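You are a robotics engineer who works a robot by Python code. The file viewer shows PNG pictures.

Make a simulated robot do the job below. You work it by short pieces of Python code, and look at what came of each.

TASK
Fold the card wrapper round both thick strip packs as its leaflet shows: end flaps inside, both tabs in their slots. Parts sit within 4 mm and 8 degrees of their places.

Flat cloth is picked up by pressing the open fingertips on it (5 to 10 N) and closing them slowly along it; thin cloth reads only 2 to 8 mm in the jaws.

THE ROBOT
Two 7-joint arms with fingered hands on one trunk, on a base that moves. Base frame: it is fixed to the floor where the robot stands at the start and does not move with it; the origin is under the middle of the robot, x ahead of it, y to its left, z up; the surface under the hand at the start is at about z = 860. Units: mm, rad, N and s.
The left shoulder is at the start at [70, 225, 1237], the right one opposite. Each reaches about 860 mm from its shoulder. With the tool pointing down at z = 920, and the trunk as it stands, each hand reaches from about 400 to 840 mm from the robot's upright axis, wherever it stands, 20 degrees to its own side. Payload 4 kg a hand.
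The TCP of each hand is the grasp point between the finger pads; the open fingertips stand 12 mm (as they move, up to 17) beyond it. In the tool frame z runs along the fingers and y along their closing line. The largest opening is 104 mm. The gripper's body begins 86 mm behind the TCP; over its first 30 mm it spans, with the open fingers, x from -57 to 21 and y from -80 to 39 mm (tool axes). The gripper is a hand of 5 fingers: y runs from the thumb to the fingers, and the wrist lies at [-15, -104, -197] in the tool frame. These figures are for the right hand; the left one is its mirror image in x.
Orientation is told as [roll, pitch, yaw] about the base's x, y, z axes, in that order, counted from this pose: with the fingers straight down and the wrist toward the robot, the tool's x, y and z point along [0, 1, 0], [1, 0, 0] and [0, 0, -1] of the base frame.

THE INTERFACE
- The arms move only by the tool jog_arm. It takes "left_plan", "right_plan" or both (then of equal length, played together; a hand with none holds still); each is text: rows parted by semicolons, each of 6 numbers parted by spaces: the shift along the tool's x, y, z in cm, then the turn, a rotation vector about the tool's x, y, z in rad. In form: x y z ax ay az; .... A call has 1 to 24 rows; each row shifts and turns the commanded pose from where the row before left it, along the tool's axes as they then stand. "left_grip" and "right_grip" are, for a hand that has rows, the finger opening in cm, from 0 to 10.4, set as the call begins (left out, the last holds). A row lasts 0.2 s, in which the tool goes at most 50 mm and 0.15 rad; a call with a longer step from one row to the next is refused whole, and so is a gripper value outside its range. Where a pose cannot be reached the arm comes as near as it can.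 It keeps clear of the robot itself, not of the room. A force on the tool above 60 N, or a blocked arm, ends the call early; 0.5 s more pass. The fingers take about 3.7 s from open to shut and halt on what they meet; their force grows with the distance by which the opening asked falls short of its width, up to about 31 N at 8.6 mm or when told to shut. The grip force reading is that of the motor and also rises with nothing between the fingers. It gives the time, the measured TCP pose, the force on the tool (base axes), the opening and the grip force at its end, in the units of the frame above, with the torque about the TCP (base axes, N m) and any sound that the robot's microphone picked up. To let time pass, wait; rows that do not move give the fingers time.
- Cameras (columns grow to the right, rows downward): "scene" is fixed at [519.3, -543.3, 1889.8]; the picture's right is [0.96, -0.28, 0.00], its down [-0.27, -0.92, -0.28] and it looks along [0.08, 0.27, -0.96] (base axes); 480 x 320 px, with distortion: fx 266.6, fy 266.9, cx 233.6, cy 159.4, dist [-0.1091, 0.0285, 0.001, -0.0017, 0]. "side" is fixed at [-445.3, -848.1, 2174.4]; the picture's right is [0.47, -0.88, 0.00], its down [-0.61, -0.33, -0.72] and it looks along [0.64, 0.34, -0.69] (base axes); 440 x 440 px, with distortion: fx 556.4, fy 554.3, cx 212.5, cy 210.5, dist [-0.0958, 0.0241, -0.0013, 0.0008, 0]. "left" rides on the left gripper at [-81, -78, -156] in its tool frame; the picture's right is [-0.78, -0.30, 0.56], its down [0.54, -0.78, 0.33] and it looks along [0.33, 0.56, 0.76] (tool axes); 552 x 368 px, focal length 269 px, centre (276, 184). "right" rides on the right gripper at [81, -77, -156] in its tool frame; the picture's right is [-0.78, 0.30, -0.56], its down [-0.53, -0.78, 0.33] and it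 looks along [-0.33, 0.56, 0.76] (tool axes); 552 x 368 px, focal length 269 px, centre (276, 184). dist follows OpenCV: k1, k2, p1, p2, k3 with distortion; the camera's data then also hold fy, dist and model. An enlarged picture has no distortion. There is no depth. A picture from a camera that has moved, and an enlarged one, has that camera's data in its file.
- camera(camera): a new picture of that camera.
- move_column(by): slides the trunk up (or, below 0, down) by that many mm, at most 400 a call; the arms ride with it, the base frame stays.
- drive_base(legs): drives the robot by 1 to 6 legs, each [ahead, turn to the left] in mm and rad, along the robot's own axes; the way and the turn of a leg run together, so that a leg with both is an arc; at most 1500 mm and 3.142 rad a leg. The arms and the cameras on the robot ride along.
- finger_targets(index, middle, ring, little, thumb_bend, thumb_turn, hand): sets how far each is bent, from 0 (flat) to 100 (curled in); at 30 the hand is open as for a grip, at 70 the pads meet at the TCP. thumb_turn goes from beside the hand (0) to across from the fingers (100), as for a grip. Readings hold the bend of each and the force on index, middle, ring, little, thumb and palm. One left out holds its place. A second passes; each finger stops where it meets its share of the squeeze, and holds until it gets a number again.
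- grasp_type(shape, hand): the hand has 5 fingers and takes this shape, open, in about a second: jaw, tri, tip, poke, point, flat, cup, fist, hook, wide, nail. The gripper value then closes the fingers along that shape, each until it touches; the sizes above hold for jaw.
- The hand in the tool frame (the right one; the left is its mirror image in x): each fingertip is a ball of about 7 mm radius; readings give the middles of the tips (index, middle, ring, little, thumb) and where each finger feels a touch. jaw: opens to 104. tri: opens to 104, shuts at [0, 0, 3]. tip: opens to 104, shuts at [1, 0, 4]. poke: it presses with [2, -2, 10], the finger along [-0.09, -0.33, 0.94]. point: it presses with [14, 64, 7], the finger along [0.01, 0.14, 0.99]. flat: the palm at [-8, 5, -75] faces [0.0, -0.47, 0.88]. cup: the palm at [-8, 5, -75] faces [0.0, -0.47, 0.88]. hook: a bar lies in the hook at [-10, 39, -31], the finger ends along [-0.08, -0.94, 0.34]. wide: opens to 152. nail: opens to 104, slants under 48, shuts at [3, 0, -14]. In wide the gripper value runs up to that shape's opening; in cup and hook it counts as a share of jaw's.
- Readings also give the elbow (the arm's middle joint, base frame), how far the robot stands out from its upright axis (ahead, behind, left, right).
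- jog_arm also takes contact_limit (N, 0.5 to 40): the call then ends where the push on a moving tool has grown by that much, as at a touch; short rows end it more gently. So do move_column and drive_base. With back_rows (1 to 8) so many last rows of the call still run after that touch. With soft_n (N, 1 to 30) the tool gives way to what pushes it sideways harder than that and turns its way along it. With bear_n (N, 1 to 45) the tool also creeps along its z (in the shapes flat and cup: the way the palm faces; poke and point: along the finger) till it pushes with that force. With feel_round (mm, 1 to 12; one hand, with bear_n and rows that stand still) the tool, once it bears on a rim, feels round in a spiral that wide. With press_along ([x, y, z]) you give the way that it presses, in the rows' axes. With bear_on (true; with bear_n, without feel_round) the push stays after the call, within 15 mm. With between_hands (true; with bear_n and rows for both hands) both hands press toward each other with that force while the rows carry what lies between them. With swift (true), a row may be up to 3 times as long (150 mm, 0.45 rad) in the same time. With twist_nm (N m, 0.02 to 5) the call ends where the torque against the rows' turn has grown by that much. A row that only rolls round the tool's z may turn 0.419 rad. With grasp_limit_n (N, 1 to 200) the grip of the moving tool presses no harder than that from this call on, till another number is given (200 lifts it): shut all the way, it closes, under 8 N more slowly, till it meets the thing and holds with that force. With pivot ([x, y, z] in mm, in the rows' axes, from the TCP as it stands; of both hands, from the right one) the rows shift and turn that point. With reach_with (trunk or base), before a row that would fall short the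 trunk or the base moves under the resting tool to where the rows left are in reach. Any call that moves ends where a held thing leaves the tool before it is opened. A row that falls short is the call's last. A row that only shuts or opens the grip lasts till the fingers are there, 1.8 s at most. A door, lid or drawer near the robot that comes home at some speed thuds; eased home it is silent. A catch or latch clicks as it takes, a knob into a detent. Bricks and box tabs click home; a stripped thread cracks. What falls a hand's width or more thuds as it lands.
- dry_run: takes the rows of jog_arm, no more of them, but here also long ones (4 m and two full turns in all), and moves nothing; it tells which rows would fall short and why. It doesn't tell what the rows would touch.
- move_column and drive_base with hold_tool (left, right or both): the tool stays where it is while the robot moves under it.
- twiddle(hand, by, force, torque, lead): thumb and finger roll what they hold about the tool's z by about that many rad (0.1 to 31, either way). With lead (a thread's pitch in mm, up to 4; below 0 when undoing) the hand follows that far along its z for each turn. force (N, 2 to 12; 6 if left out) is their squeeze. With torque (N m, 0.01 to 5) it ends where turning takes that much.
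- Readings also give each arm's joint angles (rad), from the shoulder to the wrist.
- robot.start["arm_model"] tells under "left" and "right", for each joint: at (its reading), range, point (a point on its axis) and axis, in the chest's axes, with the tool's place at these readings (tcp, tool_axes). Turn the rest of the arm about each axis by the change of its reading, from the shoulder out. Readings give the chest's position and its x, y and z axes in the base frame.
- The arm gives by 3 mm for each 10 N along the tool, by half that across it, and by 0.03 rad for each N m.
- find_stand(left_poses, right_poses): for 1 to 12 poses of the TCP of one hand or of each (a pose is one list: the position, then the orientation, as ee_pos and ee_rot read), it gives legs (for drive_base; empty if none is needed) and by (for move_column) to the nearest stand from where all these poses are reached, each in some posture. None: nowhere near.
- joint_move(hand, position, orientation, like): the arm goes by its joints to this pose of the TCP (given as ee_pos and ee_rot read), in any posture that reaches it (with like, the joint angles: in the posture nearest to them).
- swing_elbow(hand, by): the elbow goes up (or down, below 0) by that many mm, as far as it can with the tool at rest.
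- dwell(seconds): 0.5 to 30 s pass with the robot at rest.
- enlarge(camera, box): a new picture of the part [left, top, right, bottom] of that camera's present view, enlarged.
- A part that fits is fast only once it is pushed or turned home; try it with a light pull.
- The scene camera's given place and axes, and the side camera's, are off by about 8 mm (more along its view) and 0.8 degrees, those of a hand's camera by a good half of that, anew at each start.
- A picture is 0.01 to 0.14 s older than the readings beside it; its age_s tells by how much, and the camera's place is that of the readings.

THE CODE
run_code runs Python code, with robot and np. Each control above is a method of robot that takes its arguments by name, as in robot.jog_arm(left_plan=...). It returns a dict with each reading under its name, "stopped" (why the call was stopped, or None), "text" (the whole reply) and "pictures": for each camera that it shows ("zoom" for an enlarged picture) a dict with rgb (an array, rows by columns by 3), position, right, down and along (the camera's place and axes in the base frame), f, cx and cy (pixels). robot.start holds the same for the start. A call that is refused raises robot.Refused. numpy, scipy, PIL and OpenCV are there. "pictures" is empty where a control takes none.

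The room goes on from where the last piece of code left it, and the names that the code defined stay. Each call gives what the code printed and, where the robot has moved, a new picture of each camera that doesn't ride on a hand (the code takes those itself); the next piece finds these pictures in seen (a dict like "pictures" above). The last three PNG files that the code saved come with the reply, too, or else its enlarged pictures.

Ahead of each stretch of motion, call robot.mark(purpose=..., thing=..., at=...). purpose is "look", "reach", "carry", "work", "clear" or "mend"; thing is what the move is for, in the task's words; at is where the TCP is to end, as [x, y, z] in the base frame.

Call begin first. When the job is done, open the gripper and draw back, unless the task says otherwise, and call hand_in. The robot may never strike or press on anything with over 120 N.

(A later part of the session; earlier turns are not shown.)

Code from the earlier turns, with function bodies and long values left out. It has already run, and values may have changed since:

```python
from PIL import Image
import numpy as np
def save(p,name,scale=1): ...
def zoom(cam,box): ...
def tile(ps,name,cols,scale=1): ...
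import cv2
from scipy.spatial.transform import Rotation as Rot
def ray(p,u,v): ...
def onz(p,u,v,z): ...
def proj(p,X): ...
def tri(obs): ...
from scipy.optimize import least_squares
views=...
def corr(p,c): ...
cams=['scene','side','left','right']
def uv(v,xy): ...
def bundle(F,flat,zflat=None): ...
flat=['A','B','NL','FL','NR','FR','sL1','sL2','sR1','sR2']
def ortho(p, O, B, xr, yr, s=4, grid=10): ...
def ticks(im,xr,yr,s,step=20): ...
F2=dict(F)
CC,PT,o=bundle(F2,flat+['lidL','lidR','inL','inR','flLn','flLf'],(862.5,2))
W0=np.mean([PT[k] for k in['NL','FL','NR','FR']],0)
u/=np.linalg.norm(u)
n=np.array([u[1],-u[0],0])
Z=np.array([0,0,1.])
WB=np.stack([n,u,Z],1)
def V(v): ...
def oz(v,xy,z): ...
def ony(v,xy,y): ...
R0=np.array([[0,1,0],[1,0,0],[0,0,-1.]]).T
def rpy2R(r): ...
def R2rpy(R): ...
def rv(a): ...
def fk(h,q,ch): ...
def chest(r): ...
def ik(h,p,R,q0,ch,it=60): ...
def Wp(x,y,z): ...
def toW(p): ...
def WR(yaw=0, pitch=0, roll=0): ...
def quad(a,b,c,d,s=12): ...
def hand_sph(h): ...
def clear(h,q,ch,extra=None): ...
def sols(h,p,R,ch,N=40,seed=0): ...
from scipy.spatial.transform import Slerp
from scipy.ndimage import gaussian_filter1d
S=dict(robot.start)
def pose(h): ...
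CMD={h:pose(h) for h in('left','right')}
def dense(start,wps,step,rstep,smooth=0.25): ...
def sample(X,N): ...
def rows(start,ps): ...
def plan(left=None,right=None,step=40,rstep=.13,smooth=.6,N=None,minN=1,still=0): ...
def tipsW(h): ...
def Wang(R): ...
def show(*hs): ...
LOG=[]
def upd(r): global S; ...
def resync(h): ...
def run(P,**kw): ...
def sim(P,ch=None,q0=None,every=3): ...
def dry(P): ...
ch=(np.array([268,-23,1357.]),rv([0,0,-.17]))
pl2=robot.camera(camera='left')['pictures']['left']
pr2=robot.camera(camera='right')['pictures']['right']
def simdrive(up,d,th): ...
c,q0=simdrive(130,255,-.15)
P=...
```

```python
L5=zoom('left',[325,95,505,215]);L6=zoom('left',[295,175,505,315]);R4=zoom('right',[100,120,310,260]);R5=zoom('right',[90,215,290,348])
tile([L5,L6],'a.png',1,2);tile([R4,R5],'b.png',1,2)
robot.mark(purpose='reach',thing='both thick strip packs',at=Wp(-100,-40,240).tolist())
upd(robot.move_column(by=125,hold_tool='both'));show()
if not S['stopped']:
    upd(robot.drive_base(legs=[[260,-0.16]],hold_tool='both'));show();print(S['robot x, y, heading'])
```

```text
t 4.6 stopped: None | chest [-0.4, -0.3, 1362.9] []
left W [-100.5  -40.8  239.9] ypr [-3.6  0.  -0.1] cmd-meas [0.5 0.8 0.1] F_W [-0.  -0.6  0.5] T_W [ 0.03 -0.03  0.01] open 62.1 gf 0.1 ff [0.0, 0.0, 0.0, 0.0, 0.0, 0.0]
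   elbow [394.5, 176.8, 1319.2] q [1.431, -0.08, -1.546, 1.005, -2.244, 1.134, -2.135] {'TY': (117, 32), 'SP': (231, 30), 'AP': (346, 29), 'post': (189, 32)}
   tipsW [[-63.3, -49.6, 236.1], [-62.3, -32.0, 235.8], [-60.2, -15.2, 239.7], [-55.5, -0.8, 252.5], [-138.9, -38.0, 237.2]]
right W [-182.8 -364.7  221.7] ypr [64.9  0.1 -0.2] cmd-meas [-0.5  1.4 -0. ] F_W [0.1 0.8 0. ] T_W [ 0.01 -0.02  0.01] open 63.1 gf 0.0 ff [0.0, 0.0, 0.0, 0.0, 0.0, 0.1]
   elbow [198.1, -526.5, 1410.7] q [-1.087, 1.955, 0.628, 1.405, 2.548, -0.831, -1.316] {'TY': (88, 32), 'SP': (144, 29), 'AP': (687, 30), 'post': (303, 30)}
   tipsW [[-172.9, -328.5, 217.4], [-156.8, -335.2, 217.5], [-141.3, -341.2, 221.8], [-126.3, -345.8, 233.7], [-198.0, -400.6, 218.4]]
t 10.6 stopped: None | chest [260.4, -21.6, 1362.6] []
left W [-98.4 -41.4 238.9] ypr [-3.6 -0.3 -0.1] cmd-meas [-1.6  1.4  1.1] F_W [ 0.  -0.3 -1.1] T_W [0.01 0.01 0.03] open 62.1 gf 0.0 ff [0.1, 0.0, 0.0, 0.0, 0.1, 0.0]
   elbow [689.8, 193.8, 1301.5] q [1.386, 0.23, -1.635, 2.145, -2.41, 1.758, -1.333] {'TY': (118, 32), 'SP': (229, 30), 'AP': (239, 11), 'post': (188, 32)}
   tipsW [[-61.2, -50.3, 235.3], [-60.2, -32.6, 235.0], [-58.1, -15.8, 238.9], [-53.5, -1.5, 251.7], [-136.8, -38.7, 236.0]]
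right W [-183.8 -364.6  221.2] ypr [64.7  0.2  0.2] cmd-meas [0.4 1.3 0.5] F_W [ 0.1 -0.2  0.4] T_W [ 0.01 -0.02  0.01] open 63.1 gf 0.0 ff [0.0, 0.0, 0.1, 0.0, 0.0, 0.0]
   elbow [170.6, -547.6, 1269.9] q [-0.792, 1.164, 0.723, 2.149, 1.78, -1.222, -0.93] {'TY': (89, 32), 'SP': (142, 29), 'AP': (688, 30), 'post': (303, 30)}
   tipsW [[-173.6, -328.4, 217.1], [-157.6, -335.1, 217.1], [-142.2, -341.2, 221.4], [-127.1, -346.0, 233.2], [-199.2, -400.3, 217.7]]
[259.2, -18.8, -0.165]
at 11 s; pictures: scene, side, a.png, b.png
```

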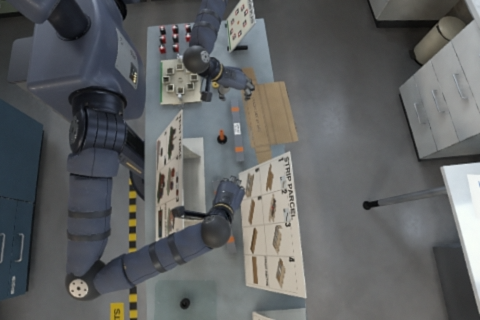

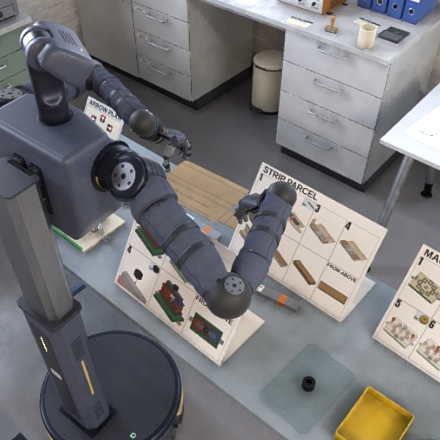

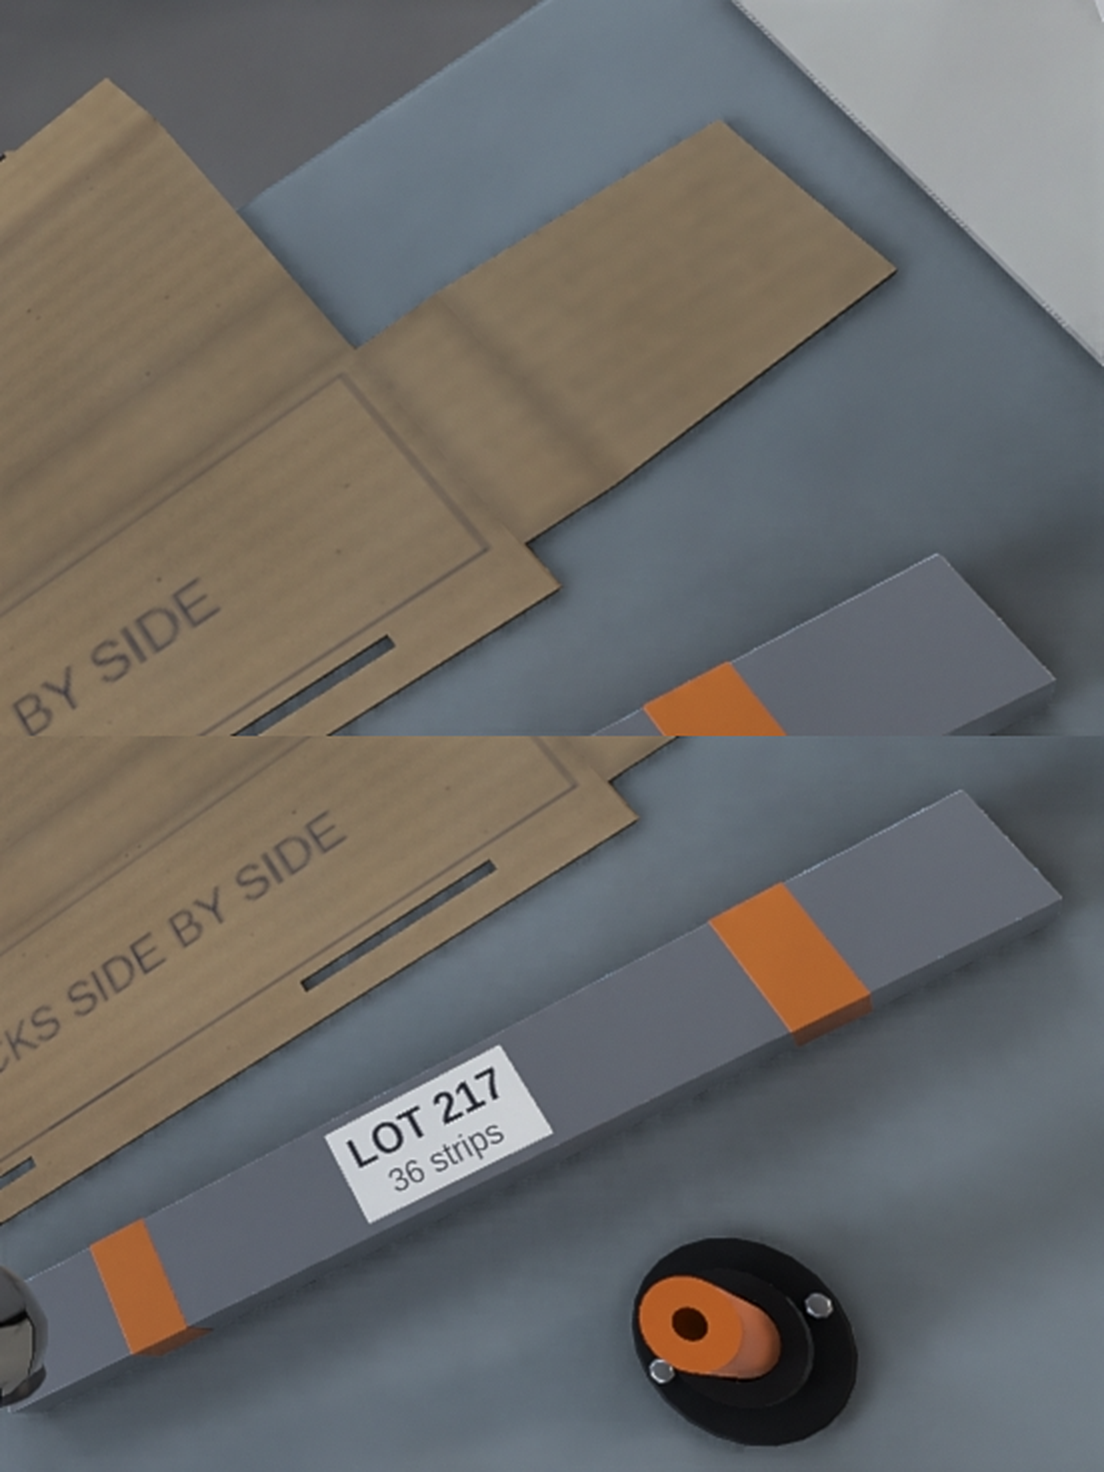

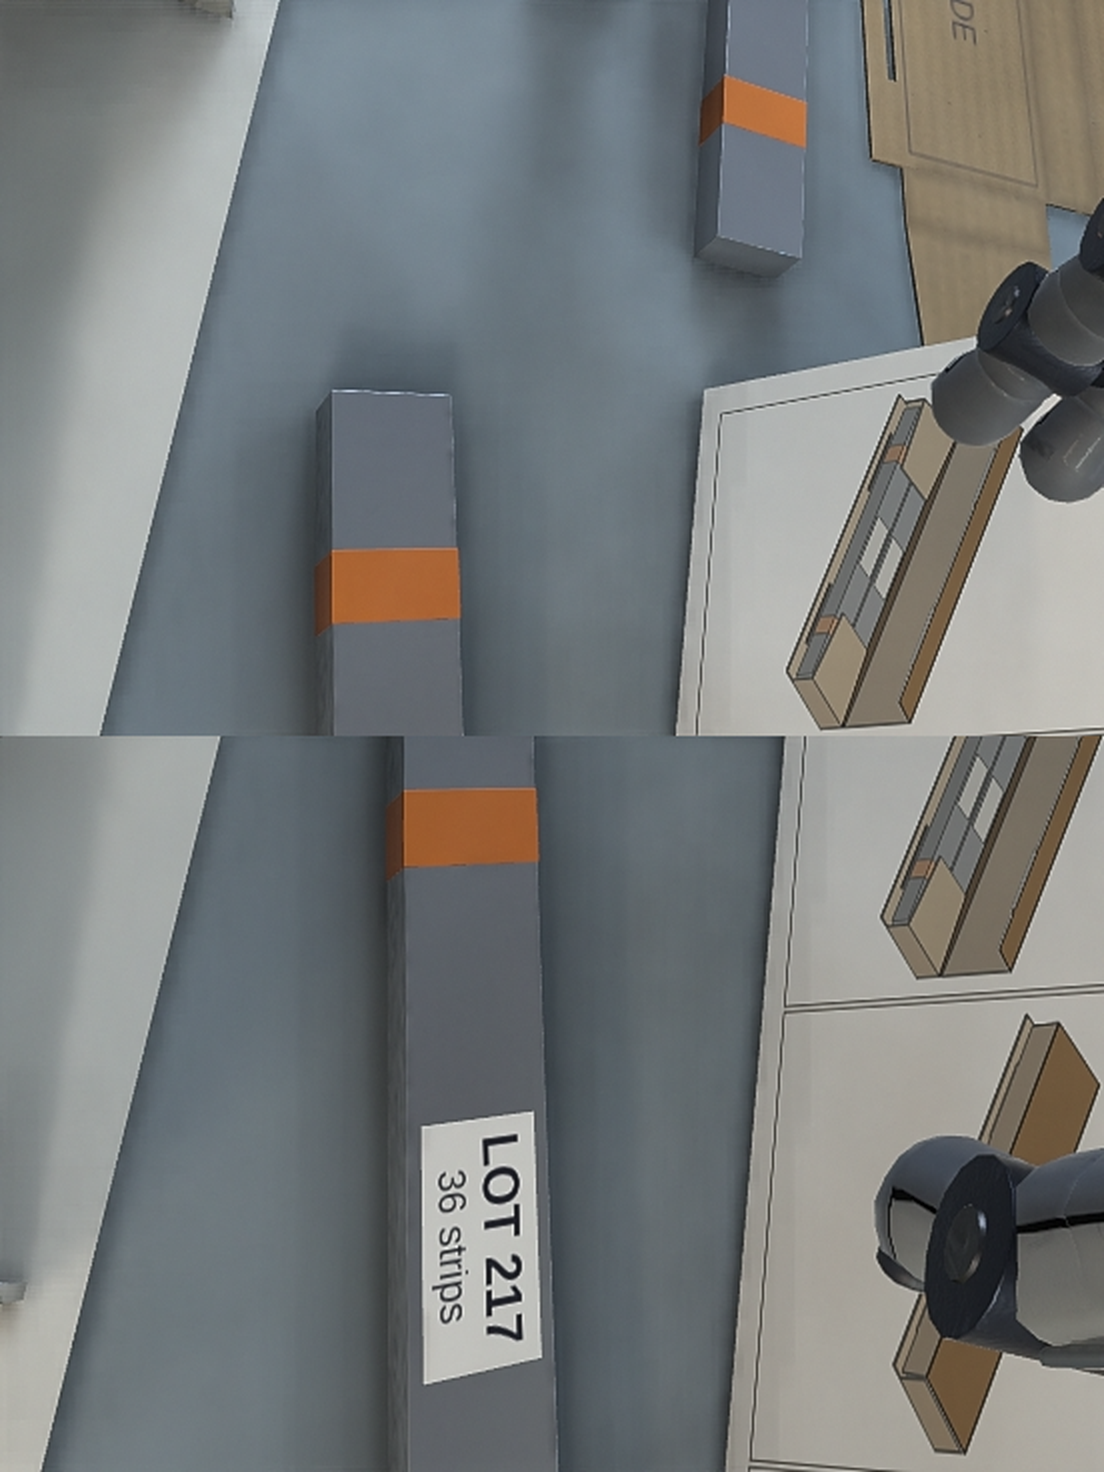

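```python
views.update({'L5':(L5,2,0,'left'),'L6':(L6,2,736,'left'),'R4':(R4,2,0,'right'),'R5':(R5,2,736,'right'),'pl2':(pl2,2,0,'left'),'pr2':(pr2,2,736,'right')})
def add(v,d):
    for k,xy in d.items(): F2[k]=dict(F2.get(k,{}),**{v:xy})
add('L5',{'lidR':(107,78),'inR':(357,349),'FR':(343,372),'NR':(489,549),'rootR':(525,543),'B':(561,586),'sR2':(392,640),'flRn':(897,268),'flRf':(722,119),'p1Rf':(938,554),'p1Rn':(1056,679)})
add('R1',{'flRn':(825,632),'flRf':(912,544)})
add('L6',{'lab1':(370,1223),'lab2':(325,1134),'lab3':(500,1045),'lab4':(553,1133),'post':(689,1323),'sR1':(303,986)})
add('R4',{'p1Rn':(719,235),'p1Rf':(802,259),'B':(874,159),'NR':(909,153),'FR':(1037,187),'rootR':(902,167),'inR':(1046,204),'spBL':(704,390),'p2Ln':(331,390),'p2Lf':(451,395)})
add('R5',{'p2l1':(421,1126),'p2l2':(534,1111),'p2l3':(541,1357),'p2l4':(425,1385)})
add('S3',{'p2l1':(481,259),'p2l2':(535,247),'p2Lf':(483,0)})
add('pr2',{'post':(460,886),'A':(518,814),'lidL':(649,878),'y2':(432,746)})
del F2['p2Ln']
def refit():
    global CC,PT,W0,WB,u,n
    CC,PT,o=bundle(F2,flat+['lidL','lidR','inL','inR','flLn','flLf'],(862.5,2))
    print(o.cost,o.x[24]);print(CC)
    W0=np.mean([PT[k] for k in['NL','FL','NR','FR']],0)
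    u=(PT['NL']+PT['FL']-PT['NR']-PT['FR']+PT['A']-PT['B']);u[2]=0;u/=np.linalg.norm(u);n=np.array([u[1],-u[0],0]);WB=np.stack([n,u,Z],1)
    print(W0,np.degrees(np.arctan2(n[1],n[0])))
refit()
for k in PT:
    if k[:2] in('p1','p2','la','fl','po','sp'): print(k,PT[k].round(1),toW(PT[k]).round(1))
print(toW(oz('R4',(331,390),880)))
print('SP foot',toW(oz('L5',(740,0),863)),toW(oz('L5',(1104,358),863)))
c1=np.mean([PT['lab%d'%i] for i in(1,2,3,4)],0);print(toW(c1))
tgt=Wp(*toW(c1)[:2],50)+u*-2
robot.mark(purpose='reach',thing='first thick strip pack',at=(tgt-Z*40).tolist())
P=plan(left=[(tgt,WR(-3.5))]);run(P);show('left')
L7=zoom('left',[200,150,500,350]);pl3=robot.camera(camera='left')['pictures']['left'];tile([L7,pl3],'a.png',1,2)
```

```text
57.18996323344001 862.2147791858548
{'scene': array([ -1.795,  -3.216, -22.904,  -0.008,   0.01 ,   0.016]), 'side': array([-0.238, -1.075, -9.076, -0.001, -0.008, -0.001]), 'left': array([-1.074,  1.523,  3.762,  0.004,  0.006,  0.001]), 'right': array([-1.862, -6.473,  1.893,  0.003,  0.   ,  0.005])}
[764.443 -96.536 862.306] -8.647863111225126
flLn [773.5 145.  862.2] [-27.4 240.2  -0.1]
flLf [827.  137.1 862.2] [ 26.7 240.4  -0.1]
p1Ln [678.2  -1.7 879.4] [-99.5  80.8  17.1]
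p1Lf [707.3  -8.2 878.7] [-69.8  78.8  16.4]
p1Rn [ 618.6 -277.1  878.9] [-117.  -200.5   16.6]
p1Rf [ 648.2 -283.6  878. ] [ -86.8 -202.4   15.7]
lab1 [ 656.7 -115.2  879.6] [-103.7  -34.7   17.3]
lab2 [ 680.6 -120.2  879.1] [-79.3 -36.   16.8]
lab3 [ 669.6 -169.5  879.4] [-82.8 -86.4  17.1]
lab4 [ 646.4 -164.3  879. ] [-106.5  -84.7   16.7]
spTL [ 763.  -359.2 1125.6] [  38.1 -259.9  263.2]
spTR [ 661.7 -772.5 1125.1] [   0.  -683.7  262.8]
spBR [ 511.6 -736.5  865.1] [-153.7 -670.7    2.8]
spBL [ 611.5 -324.7  869. ] [-116.9 -248.6    6.7]
p2Rn [ 484.9 -608.1  876.5] [-199.5 -547.8   14.2]
p2Rf [ 514.3 -610.4  875.2] [-170.  -545.6   12.9]
p2b1 [ 488.1 -548.6  879.5] [-205.2 -488.5   17.2]
p2b2 [ 518.7 -550.9  876.1] [-174.6 -486.2   13.8]
p2b3 [ 517.3 -569.3  876.7] [-173.2 -504.5   14.4]
p2b4 [ 487.2 -567.1  879. ] [-203.3 -506.9   16.7]
p2l3 [ 518.8 -494.7  877.7] [-183.  -430.6   15.4]
p2l4 [ 494.2 -493.1  880.2] [-207.5 -432.7   17.9]
post [ 591.7 -162.3  950.2] [-160.9  -91.    87.9]
flRn [ 700.7 -330.5  863.6] [ -27.8 -240.9    1.2]
flRf [ 754.  -339.   863.6] [  26.1 -241.3    1.3]
p2Lf [ 531.6 -328.3  878.5] [-195.4 -264.2   16.2]
p2l1 [ 497.3 -442.2  878.6] [-212.1 -381.9   16.3]
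p2l2 [ 522.  -443.9  878. ] [-187.5 -379.9   15.7]
[-225.827 -267.28    17.694]
SP foot [  50.121 -263.895    0.694] [ -66.836 -252.68     0.694]
[-93.055 -60.454  16.951]
extra {"left joints allow a turn about the tool's z of": [1.571, -5.411]}
t 12.2 stopped: None | chest [258.8, -21.2, 1362.2] []
left W [-91.2 -64.2  49.5] ypr [-3.5 -0.3 -0. ] cmd-meas [-1.8  1.8  0.5] F_W [-0.1 -0.5 -0.2] T_W [ 0.   -0.03 -0.02] open 62.1 gf 0.0 ff [0.1, 0.0, 0.0, 0.0, 0.1, 0.1]
   elbow [661.8, 163.2, 1222.6] q [1.155, 0.122, -1.991, 1.756, -2.74, 1.414, -1.208] {'TY': (48, 24), 'SP': (169, 30), 'AP': (200, 11), 'post': (15, 32)}
   tipsW [[-54.0, -73.0, 45.9], [-53.0, -55.3, 45.7], [-51.0, -38.5, 49.6], [-46.4, -24.2, 62.4], [-129.6, -61.6, 46.6]]
at 12 s; pictures: scene, side, a.png
```

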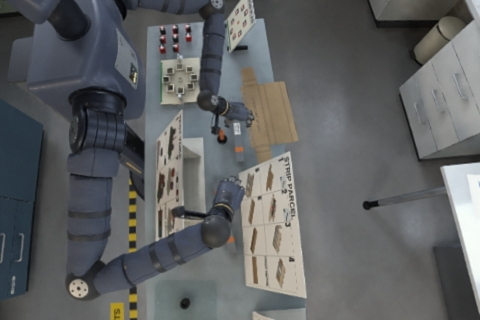

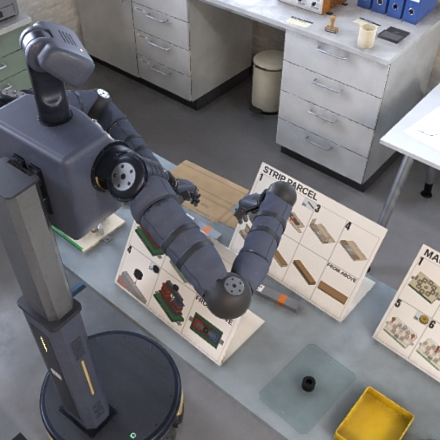

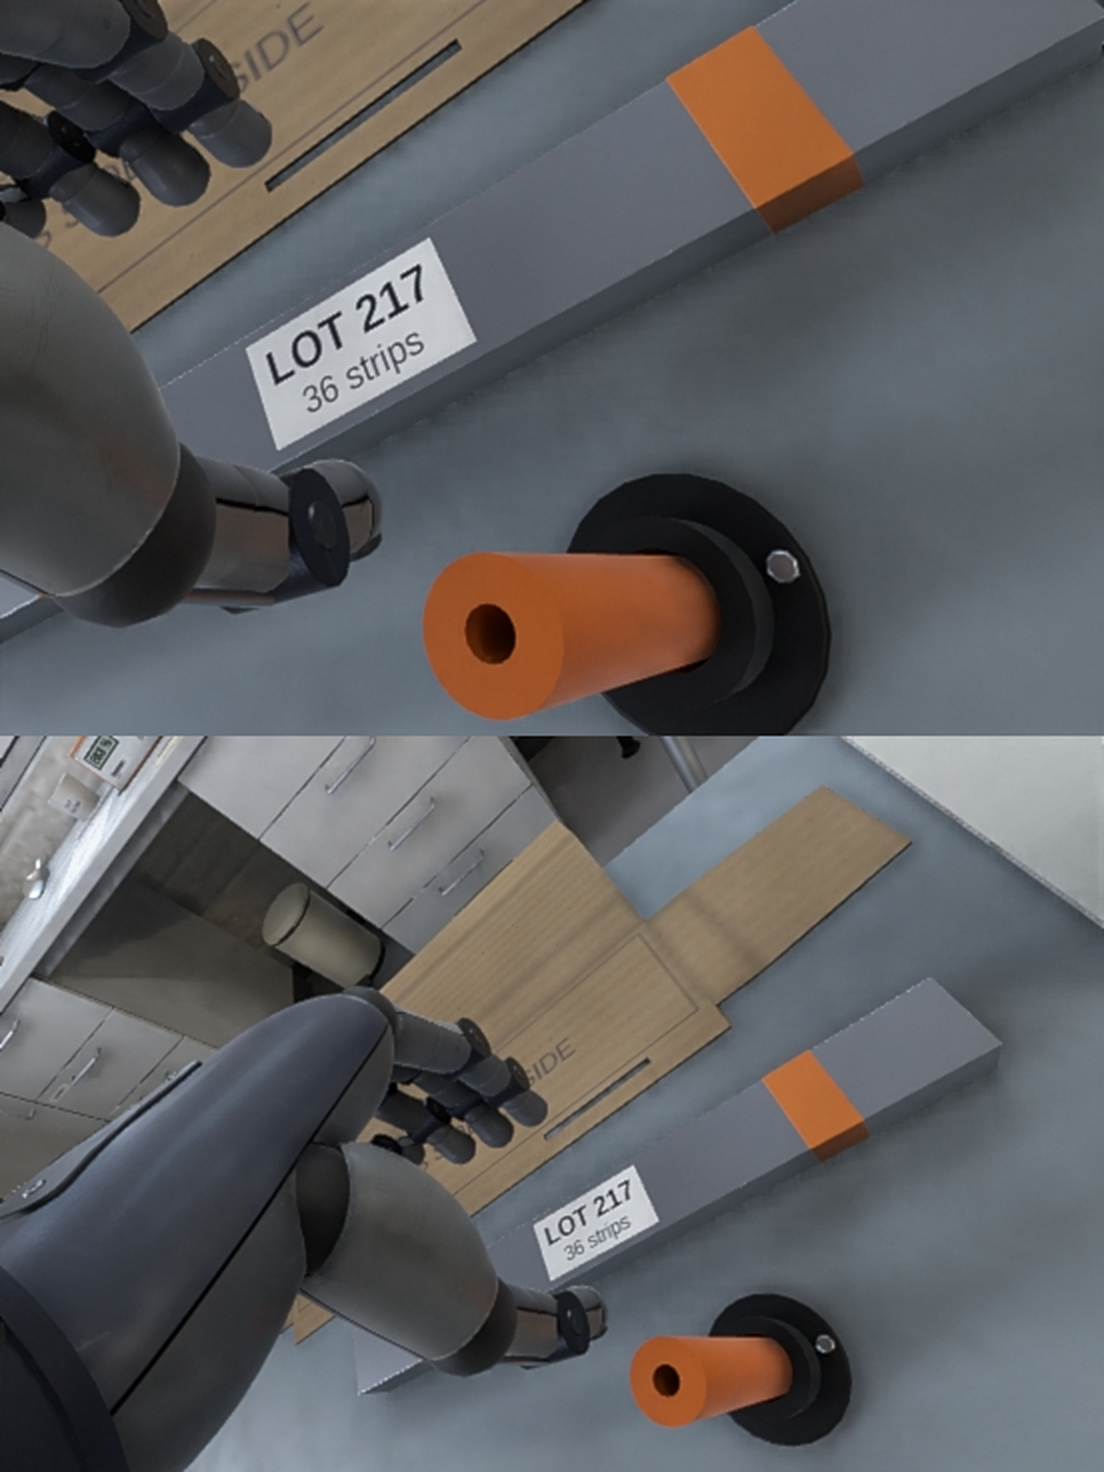

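```python
def drawtips(p,h,c=None,scale=2):
    im=cv2.resize(p['rgb'].astype('uint8'),None,fx=scale,fy=scale,interpolation=cv2.INTER_CUBIC)
    im=np.clip(255*(im/255.)**.7,0,255).astype('uint8')
    q=corr(p,CC[h] if c is None else c);P0,R=pose(h)
    for t in np.array(S[h+'_fingertips']):
        X=P0+R@t;d=X-q['position'];d/=np.linalg.norm(d);a=np.cross(d,Z);a/=np.linalg.norm(a);b=np.cross(d,a)
        pts=proj(q,np.array([X+7*(a*np.cos(k)+b*np.sin(k)) for k in np.linspace(0,6.28,24)]))*scale
        for x in pts: cv2.circle(im,tuple(int(v) for v in x),1,(255,255,0),-1)
        print(proj(q,X)*scale)
    return im
T1=zoom('left',[200,150,320,230]);T2=zoom('left',[230,250,350,330])
T3=zoom('right',[260,160,380,240]);T4=zoom('right',[210,260,330,340])
Image.fromarray(np.vstack([drawtips(T1,'left',np.zeros(6)),drawtips(T2,'left',np.zeros(6))])).save('a.png')
Image.fromarray(np.vstack([drawtips(T3,'right',np.zeros(6)),drawtips(T4,'right',np.zeros(6))])).save('b.png')
```

```text
[663.958 350.024]
[509.248 459.053]
[336.239 535.464]
[107.914 545.078]
[ 899.172 1272.561]
[ 387.958 -569.976]
[ 233.248 -460.947]
[  60.239 -384.536]
[-168.086 -374.922]
[623.172 352.561]
[182.379 280.749]
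[339.035 377.866]
[511.635 449.52 ]
[737.081 483.646]
[ -43.071 1208.002]
[ 642.379 -639.251]
[ 799.035 -542.134]
[ 971.635 -470.48 ]
[1197.081 -436.354]
[416.929 288.002]
at 12 s; pictures: a.png, b.png
```

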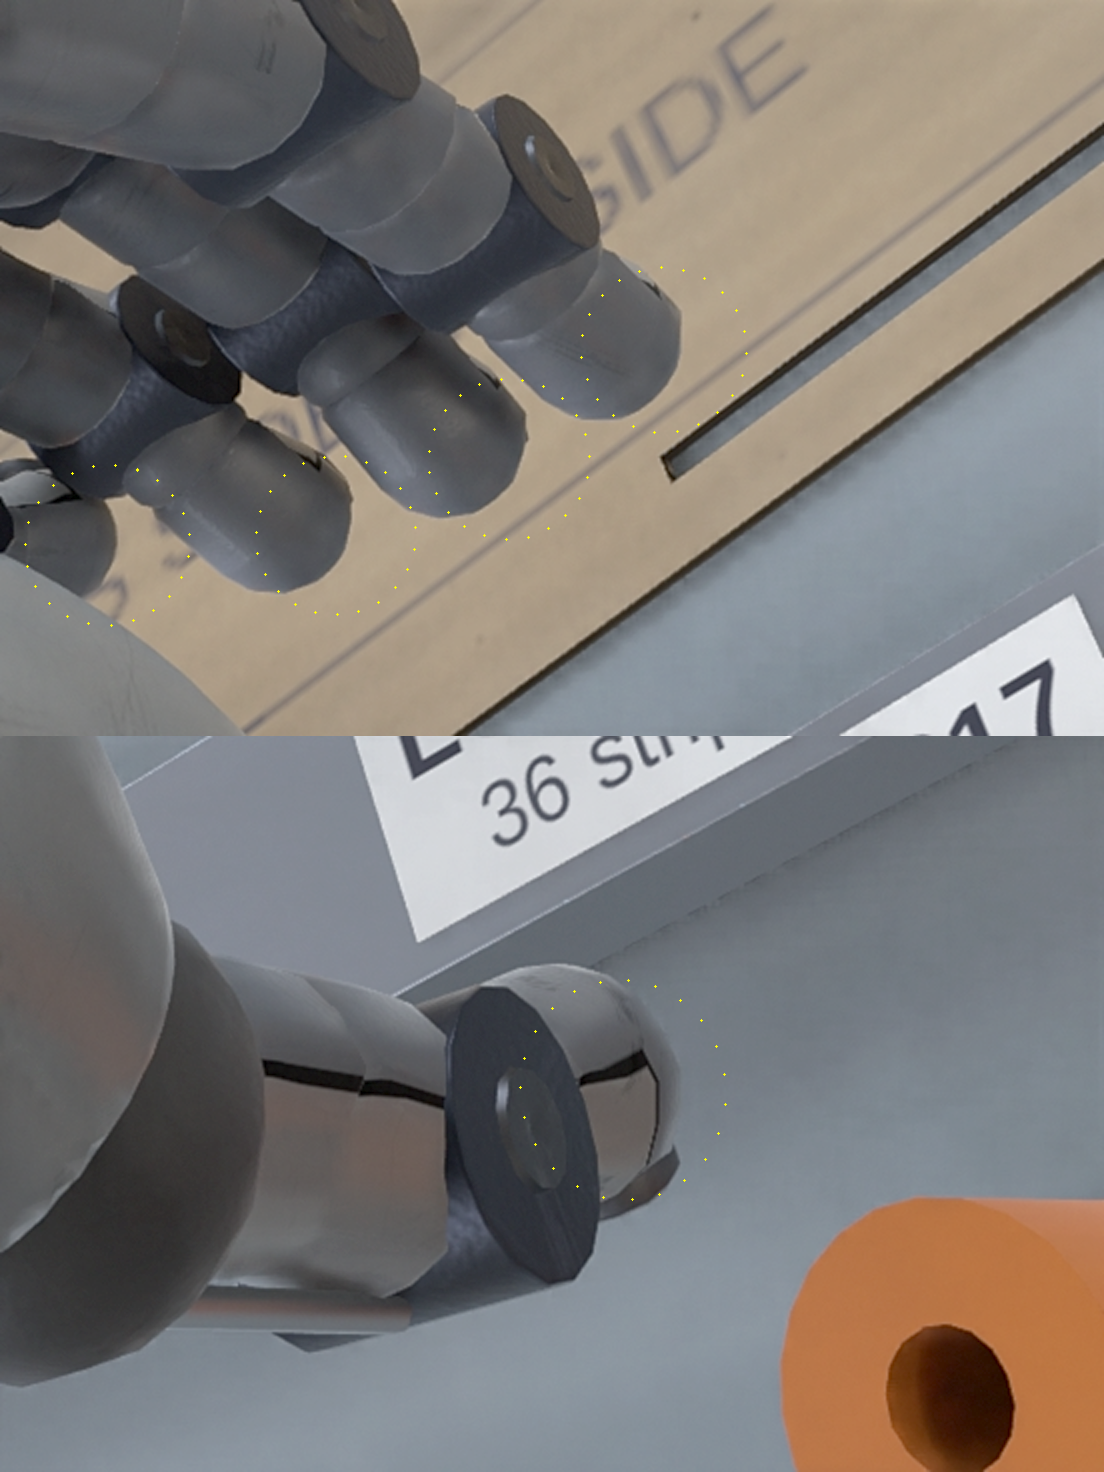

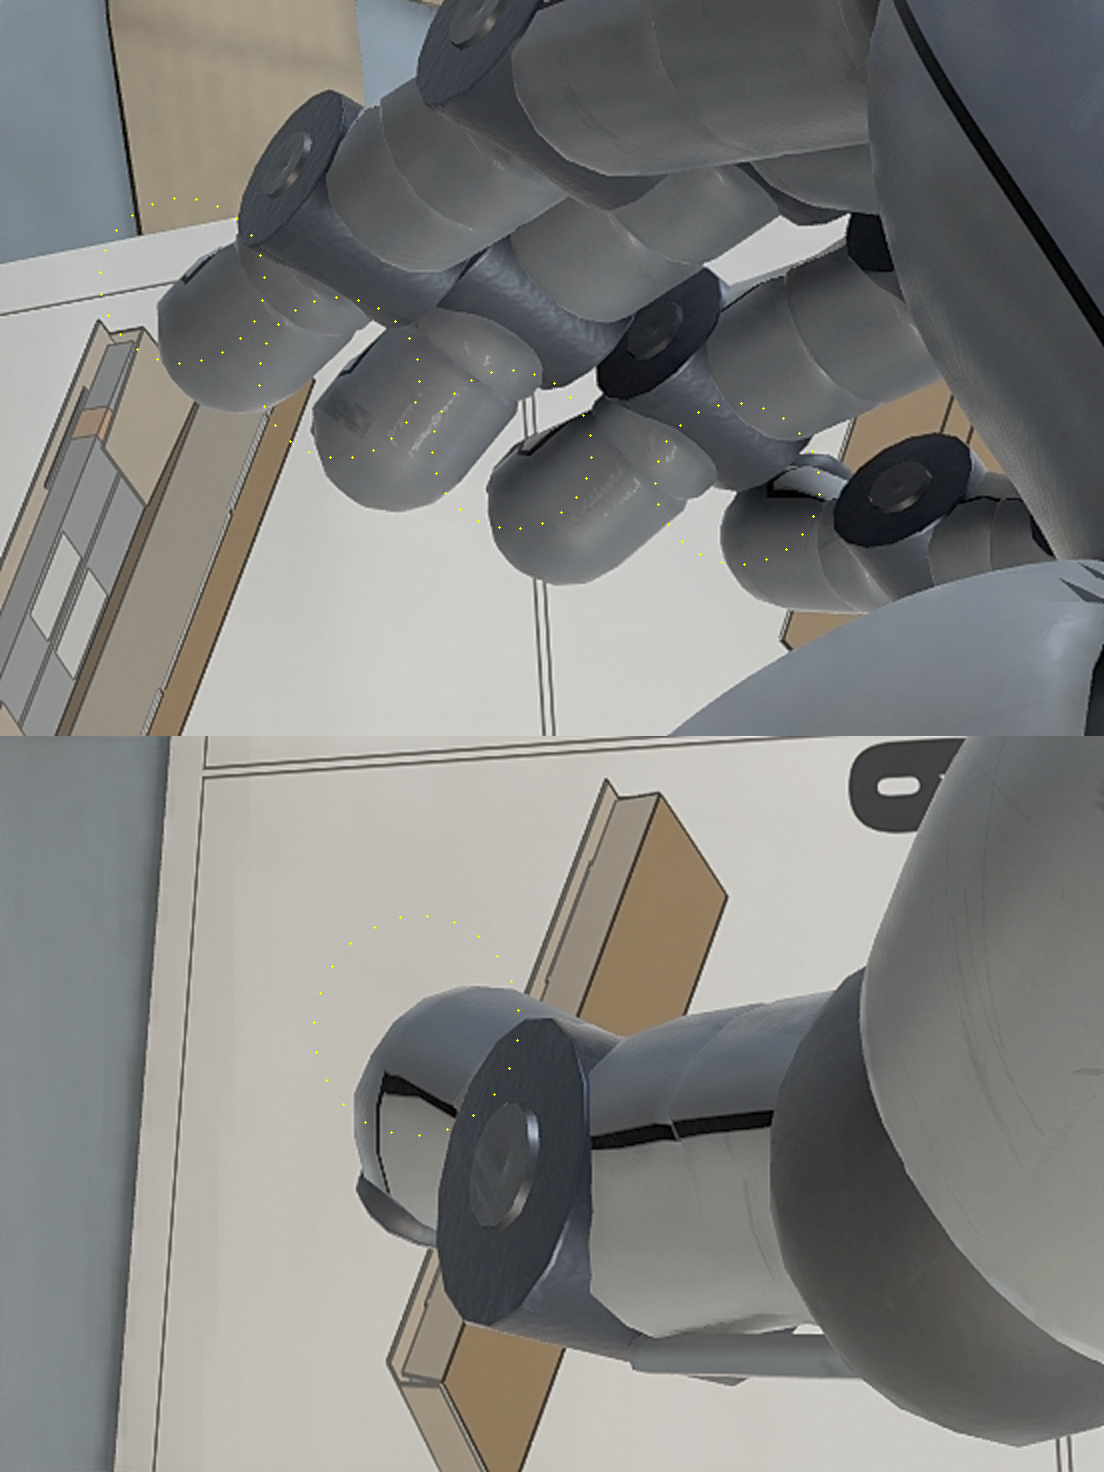

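```python
views.update({'L7':(L7,2,0,'left'),'pl3':(pl3,2,736,'left'),'T1':(T1,2,0,'left'),'T2':(T2,2,736,'left'),'T3':(T3,2,0,'right'),'T4':(T4,2,736,'right')})
add('L7',{'lab1':(277,450),'lab2':(246,348),'lab3':(430,237),'lab4':(477,342),'post':(490,634),'sR1':(267,186),'sR2':(460,44.5)})
add('pl3',{'lidR':(556,821),'inR':(648,921),'FR':(641,933),'NR':(698,1011),'rootR':(716,1006),'B':(732,1027),'flRn':(912,843),'flRf':(824,785),'p1Rf':(929,977),'p1Rn':(1002,1042),'A':(296,1343),'p1Ln':(358,1393)})
def tipsB(h):
    p,R=pose(h);return p+np.array(S[h+'_fingertips'])@R.T
tl,tr=tipsB('left'),tipsB('right')
KN=[('T1',(600,337),tl[0]),('T1',(446,437),tl[1]),('T1',(274,512),tl[2]),('T2',(568,1085),tl[4]),('T3',(240,330),tr[0]),('T3',(393,430),tr[1]),('T3',(567,505),tr[2]),('T4',(470,1108),tr[4])]
from scipy.sparse import lil_matrix
top=['p1Ln','p1Lf','p1Rn','p1Rf','lab1','lab2','lab3','lab4']+[k for k in F2 if k[:2]=='p2']
def bundle(F,flat,zflat=None):
    names=list(F);shots={}
    for v in views: shots.setdefault(tuple(views[v][0]['position']),len(shots))
    sid={v:shots[tuple(views[v][0]['position'])] for v in views};ns=len(shots);o0=26+6*ns+4
    X0=np.array([PT[n] if n in PT else tri([(views[v][0],*uv(v,xy)) for v,xy in F[n].items()])[0] for n in names])
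    ob={v:([i for i,n in enumerate(names) if v in F[n]],np.array([uv(v,F[n][v]) for n in names if v in F[n]])) for v in views}
    fi=[i for i,n in enumerate(names) if n in flat];ti=[i for i,n in enumerate(names) if n in top]
    def res(x,verbose=False):
        C=x[:24].reshape(4,6);E=x[26:26+6*ns].reshape(ns,6);fs=x[o0-4:o0];X=x[o0:].reshape(-1,3);r=[]
        P={}
        for v in views:
            k=cams.index(views[v][3]);P[v]=corr(views[v][0],C[k]+E[sid[v]]);P[v]['f']=P[v]['f']*(1+fs[k])
            if ob[v][0]:
                e=(proj(P[v],X[ob[v][0]])-ob[v][1]);r+=list(e.ravel()/.6)
                if verbose: print(v,np.abs(e).max().round(1),names[ob[v][0][np.abs(e).max(1).argmax()]],end='; ')
        for v,xy,Xk in KN: r+=list((proj(P[v],Xk)-uv(v,xy))/2.5)
        r+=list((X[fi,2]-x[24])/.3)+list((X[ti,2]-x[25])/.3)
        for k in range(4):
            s=1 if k<2 else .6
            r+=list(C[k,:3]/(np.array([6,6,12])*s))+list(C[k,3:]/(0.01*s))
        r+=list((E/np.array([.6,.6,.6,.001,.001,.001])).ravel())+list(fs/.003)
        return np.array(r)
    x0=np.r_[np.zeros(24),862,879,np.zeros(6*ns+4),X0.ravel()]
    o=least_squares(res,x0,loss='soft_l1',x_scale='jac');res(o.x,True);print('\ntop',o.x[25],'fs',o.x[o0-4:o0])
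    return dict(zip(cams,o.x[:24].reshape(4,6))),dict(zip(names,o.x[o0:].reshape(-1,3))),o
refit()
for k in PT:
    if k[:2] in('p1','p2','la','fl','po','sp','NL','FR','ty'): print(k,PT[k].round(1),toW(PT[k]).round(1))
show('left')
```

```text
S1 0.8 inL; S2 1.0 p1Rn; D1 2.1 flLn; L1 0.7 p1Ln; L2 0.7 inR; L3 1.1 p1Lf; R1 1.6 p1Rn; R2 0.7 lab2; S3 0.7 p2Lf; S4 0.8 apBR; S5 0.9 spBL; D2 1.3 y2; D3 1.1 p2Rn; pl 0.4 y2; pr 0.3 spBL; L5 0.7 FR; L6 0.5 lab2; R4 1.0 B; R5 0.3 p2l3; pr2 1.9 A; L7 0.7 sR1; pl3 1.1 p1Rn; 
top 876.3944091799707 fs [-0.    -0.     0.     0.002]
88.10055596749527 859.5685841225654
{'scene': array([ -4.371,  -0.998, -17.854,  -0.008,   0.012,   0.016]), 'side': array([-1.162,  0.074, -2.84 , -0.002, -0.007, -0.001]), 'left': array([3.758, 1.545, 5.198, 0.003, 0.004, 0.001]), 'right': array([-3.837, -3.667,  4.481,  0.003,  0.002,  0.005])}
[763.992 -98.907 859.705] -8.721065834902014
NL [755.9  44.8 859.6] [-29.8 140.8  -0.1]
FR [ 772.  -242.7  859.9] [  29.7 -140.9    0.2]
flLn [773.3 142.2 859.5] [-27.4 239.8  -0.2]
flLf [826.7 134.2 859.6] [ 26.6 239.9  -0.1]
p1Ln [678.1  -4.4 876.4] [-99.2  80.4  16.7]
p1Lf [706.9 -10.8 876.4] [-69.8  78.4  16.7]
p1Rn [ 618.6 -279.   876.4] [-116.4 -200.1   16.7]
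p1Rf [ 647.9 -285.3  876.1] [ -86.5 -201.9   16.4]
lab1 [ 656.5 -117.6  876.6] [-103.4  -34.8   16.9]
lab2 [ 680.2 -122.7  876.4] [-79.2 -36.2  16.7]
lab3 [ 669.4 -171.8  876.5] [-82.5 -86.4  16.8]
lab4 [ 646.  -166.6  876.4] [-106.4  -84.8   16.6]
spTL [ 761.3 -361.  1123.8] [  37.1 -259.5  264.1]
spTR [ 660.  -772.6 1124.1] [  -0.7 -681.6  264.4]
spBR [ 511.2 -737.   864.1] [-153.1 -669.1    4.4]
spBL [ 611.1 -326.4  866.6] [-116.6 -248.1    6.9]
tyTL [ 476.5 -122.9 1124.1] [-280.6  -67.3  264.4]
tyTR [ 376.7 -533.8 1121.5] [-316.9 -488.6  261.8]
tyFootR [ 416.4 -544.3  857.6] [-276.  -493.    -2.1]
p2Rn [ 484.4 -609.   876.4] [-199.  -546.6   16.6]
p2Rf [ 513.7 -611.2  876.3] [-169.8 -544.3   16.6]
p2b1 [ 488.1 -549.6  876.4] [-204.4 -487.3   16.7]
p2b2 [ 518.2 -552.1  876.3] [-174.3 -485.2   16.6]
p2b3 [ 516.8 -570.3  876.4] [-172.9 -503.5   16.7]
p2b4 [ 487.1 -568.1  876.4] [-202.5 -505.7   16.7]
p2l3 [ 518.5 -495.7  876.4] [-182.5 -429.4   16.7]
p2l4 [ 494.6 -494.2  876.5] [-206.4 -431.6   16.7]
post [ 591.1 -164.7  947.5] [-160.9  -91.2   87.8]
flRn [ 700.7 -332.3  860.1] [ -27.2 -240.2    0.4]
flRf [ 753.7 -340.7  860.5] [  26.5 -240.5    0.8]
p2Lf [ 531.4 -330.2  876.4] [-194.8 -263.9   16.7]
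p2l1 [ 497.4 -443.5  876.4] [-211.3 -381.    16.7]
p2l2 [ 521.7 -445.2  876.4] [-187.  -379.    16.7]
t 12.2 stopped: None | chest [258.8, -21.2, 1362.2] []
left W [-91.1 -61.9  52.1] ypr [-3.4 -0.3 -0. ] cmd-meas [-1.8  1.8  0.5] F_W [-0.1 -0.5 -0.2] T_W [ 0.   -0.03 -0.02] open 62.1 gf 0.0 ff [0.1, 0.0, 0.0, 0.0, 0.1, 0.1]
   elbow [661.8, 163.2, 1222.6] q [1.155, 0.122, -1.991, 1.756, -2.74, 1.414, -1.208] {'TY': (48, 24), 'SP': (169, 30), 'AP': (200, 11), 'post': (15, 32)}
   tipsW [[-53.8, -70.7, 48.5], [-52.8, -53.0, 48.3], [-50.8, -36.2, 52.2], [-46.2, -21.8, 65.0], [-129.5, -59.3, 49.2]]
at 12 s; pictures: none, as the robot has not moved
```

```python
def upd(r):
    global S
    known=set(robot.start)
    S=dict(r);LOG.append({k:v for k,v in r.items() if k!='pictures'})
    ex={k:v for k,v in r.items() if k not in known and 'joints allow' not in k}
    if ex: print('extra',ex)
    return r
def setmeas(h): CMD[h]=pose(h)
setmeas('left');setmeas('right')
g1=Wp(-93,-63.5,12.5)
robot.mark(purpose='reach',thing='first thick strip pack',at=g1.tolist())
run(plan(left=[(g1,WR(-3.5))],step=12),left_grip=4.8);show('left')
if np.linalg.norm(S['left_wrist_force'])<3:
    run(plan(left=[(g1,WR(-3.5))]),left_grip=0);show('left')
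    print(S['text'])
```

```text
t 13.5 stopped: None | chest [260.7, -20.2, 1364.4] []
left W [-92.9 -62.9  14.2] ypr [-3.4 -0.3 -0. ] cmd-meas [-0.1 -0.6 -1.7] F_W [ 0.2 -0.7  1. ] T_W [ 0.01 -0.01 -0.06] open 47.3 gf 0.1 ff [0.0, 0.1, 0.0, 0.0, 0.0, 0.1]
   elbow [651.4, 162.3, 1202.7] q [1.077, 0.101, -2.019, 1.655, -2.808, 1.356, -1.197] {'TY': (61, 24), 'SP': (160, 33), 'AP': (196, 11), 'post': (10, 31)}
   tipsW [[-61.8, -70.1, 10.3], [-61.5, -54.3, 9.8], [-60.3, -38.0, 14.8], [-56.5, -22.7, 25.9], [-124.3, -61.1, 10.5]]
extra {'left_mean force': [0.16, -0.01, 0.03], 'left_touch': [[-6.9, 14.0, 3.8], [12.1, 13.7, 4.6], [27.3, 14.6, 1.7], None, [0.7, -16.4, 3.0]], 'right_mean force': [0.02, -0.05, 0.17]}
t 15.1 stopped: None | chest [260.8, -20.1, 1364.4] []
left W [-93.5 -61.8  12.6] ypr [-3.6 -0.3  0. ] cmd-meas [ 0.5 -1.7 -0.1] F_W [-0.6  0.6 -0.4] T_W [ 0.03  0.   -0.13] open 21.8 gf 31.0 ff [15.8, 8.0, 4.7, 0.1, 28.8, 0.0]
   elbow [648.1, 160.9, 1199.5] q [1.077, 0.101, -2.021, 1.653, -2.81, 1.353, -1.199] {'TY': (62, 24), 'SP': (159, 33), 'AP': (196, 11), 'post': (10, 31)}
   tipsW [[-76.2, -69.0, 8.9], [-75.0, -50.7, 8.8], [-73.9, -35.7, 10.7], [-76.3, -20.6, 24.9], [-114.9, -59.2, 9.4]]
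t: 15.1
left_ee_pos: [662.2, -145.8, 872.3]
left_ee_rot: [0.001, -0.005, -0.215]
left_wrist_force: [-0.5, 0.7, -0.4]
left_mean force: [0.16, -0.01, 0.03]
left_ft_torque: [0.03, 0.0, -0.13]
left_grip_width: 21.8
left_grasp_force: 31.0
left_shape: jaw
left_bend: [62.0, 62.0, 61.0, 66.0, 59.0, 100.0]
left_finger forces: [15.8, 8.0, 4.7, 0.1, 28.8, 0.0]
left_fingertips: [[-6.1, 17.7, 3.8], [12.2, 17.8, 3.9], [27.3, 17.9, 2.0], [42.2, 14.6, -12.2], [1.2, -21.5, 3.1]]
left_touch: [[-6.9, 14.0, 3.8], [12.1, 13.7, 4.6], [27.3, 14.6, 1.7], -, [0.7, -16.4, 3.0]]
left_joint angles: [1.077, 0.101, -2.021, 1.653, -2.81, 1.353, -1.199]
left_elbow: [648.1, 160.9, 1199.5]
right_ee_pos: [524.2, -431.1, 1084.7]
right_ee_rot: [0.003, 0.002, 0.98]
right_wrist_force: [-0.2, 0.1, -0.1]
right_mean force: [0.02, -0.05, 0.17]
right_ft_torque: [-0.03, -0.03, -0.03]
right_grip_width: 63.1
right_grasp_force: 0.1
right_shape: jaw
right_bend: [46.0, 46.0, 46.0, 46.0, 46.0, 100.0]
right_finger forces: [0.0, 0.0, 0.0, 0.1, 0.1, 0.0]
right_fingertips: [[6.3, 37.0, 4.1], [-11.1, 37.8, 4.0], [-27.6, 38.9, -0.3], [-43.2, 41.0, -12.2], [-1.4, -38.9, 3.4]]
right_joint angles: [-0.792, 1.164, 0.721, 2.149, 1.78, -1.22, -0.93]
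right_elbow: [168.6, -543.9, 1269.5]
left joints allow a turn about the tool's z of: [1.571, -1.396]
trunk travel left (down, up): [-858.0, 82.0]
robot x, y, heading: [259.2, -18.8, -0.165]
stands out: [474.0, 270.0, 308.0, 604.0]
chest position: [260.8, -20.1, 1364.4]
chest axes: [[0.9868, -0.1617, -0.0002], [0.1617, 0.9868, 0.0002], [0.0001, -0.0002, 1.0]]
at 15 s; pictures: scene, side
```

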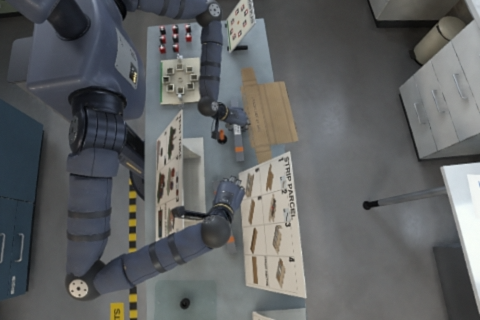

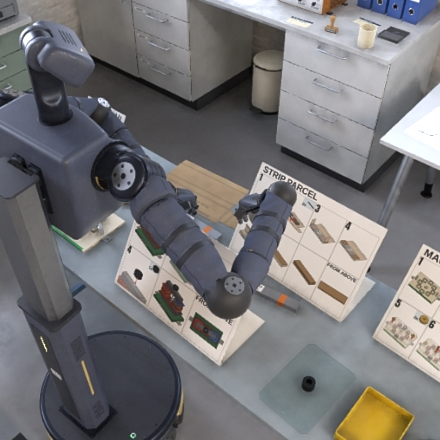

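```python
robot.mark(purpose='carry',thing='first thick strip pack',at=Wp(16,-1.5,15.6).tolist())
P=plan(left=[(Wp(-90,-62,42),WR(-3.5)),(Wp(16,-2,42),WR(0)),(Wp(16,-2,28),WR(0))],step=18);sim(P)
run(P);show('left');print(S.get('left_touch'))
def shot(h,box,name=None,scale=2):
    p=zoom(h,box) if box else robot.camera(camera=h)['pictures'][h]
    return corr(p,CC[h])
def overlay(p,segs,scale=2,col=(255,255,0),gamma=1):
    im=cv2.resize(p['rgb'].astype('uint8'),None,fx=scale,fy=scale,interpolation=cv2.INTER_CUBIC)
    if gamma!=1: im=np.clip(255*(im/255.)**gamma,0,255).astype('uint8')
    for a,b in segs:
        pts=proj(p,np.array([Wp(*(np.array(a)*(1-t)+np.array(b)*t)) for t in np.linspace(0,1,max(2,int(np.linalg.norm(np.subtract(a,b))/3)))]))*scale
        for x in pts:
            if abs(x).max()<5000: cv2.circle(im,tuple(int(v) for v in x),1,col,-1)
    return im
def rect(x0,x1,y0,y1,z): 
    c=[(x0,y0,z),(x1,y0,z),(x1,y1,z),(x0,y1,z)];return list(zip(c,c[1:]+c[:1]))
def out(name,*ims):
    w=max(i.shape[1] for i in ims);Image.fromarray(np.vstack([np.pad(i,((0,0),(0,w-i.shape[1]),(0,0))) for i in ims])).save(name)
A1=shot('left',[250,90,552,330]);A2=shot('scene',[215,70,335,165]);A3=shot('side',[140,145,250,235])
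out('a.png',overlay(A1,rect(-29.7,29.7,-140.8,140.8,0)),overlay(A2,rect(-29.7,29.7,-140.8,140.8,0),2.3));out('b.png',overlay(A3,rect(-29.7,29.7,-140.8,140.8,0),2.5))
```

```text
left 0 [-91. -62.  28.] [ 1.1   0.11 -2.    1.68 -2.78  1.37 -1.21] 0.0 [ 656.  161. 1208.] {'TY': (57, 24), 'SP': (163, 33), 'AP': (197, 11), 'post': (14, 32)}
left 3 [-58. -44.  42.] [ 1.15  0.16 -1.98  1.68 -2.74  1.32 -1.26] 0.0 [ 665.  178. 1224.] {'TY': (87, 24), 'SP': (159, 33), 'AP': (197, 11), 'post': (49, 32)}
left 6 [-15. -20.  42.] [ 1.19  0.22 -1.96  1.61 -2.7   1.22 -1.32] 0.0 [ 670.  195. 1235.] {'TY': (134, 24), 'SP': (154, 34), 'AP': (199, 11), 'post': (97, 32)}
left 9 [16. -2. 28.] [ 1.18  0.23 -1.96  1.5  -2.69  1.13 -1.36] 0.0 [ 669.  200. 1234.] {'TY': (170, 24), 'SP': (155, 34), 'AP': (193, 15), 'post': (114, 34)}
extra {'left_touch': [[-7.1, 14.2, 3.8], [10.6, 13.0, 3.4], [27.6, 12.8, 1.7], None, [-1.2, -16.0, 2.8]]}
t 18.2 stopped: None | chest [262.2, -21.1, 1362.0] []
left W [14.8 -1.7 29.5] ypr [-0.2  0.2  0.2] cmd-meas [ 1.2 -0.3 -1.5] F_W [ -0.7  -0.1 -11.4] T_W [ 0.01 -0.01 -0.04] open 20.0 gf 31.4 ff [15.7, 7.6, 4.5, 0.1, 27.9, 0.1]
   elbow [669.3, 198.3, 1235.5] q [1.19, 0.237, -1.969, 1.517, -2.679, 1.131, -1.356] {'TY': (171, 24), 'SP': (155, 34), 'AP': (191, 15), 'post': (113, 34)}
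   tipsW [[33.0, -8.4, 26.1], [33.0, 8.7, 25.4], [31.9, 26.5, 27.9], [29.6, 40.4, 41.8], [-6.2, -2.7, 27.0]]
[[-7.1, 14.2, 3.8], [10.6, 13.0, 3.4], [27.6, 12.8, 1.7], None, [-1.2, -16.0, 2.8]]
at 18 s; pictures: scene, side, a.png, b.png
```

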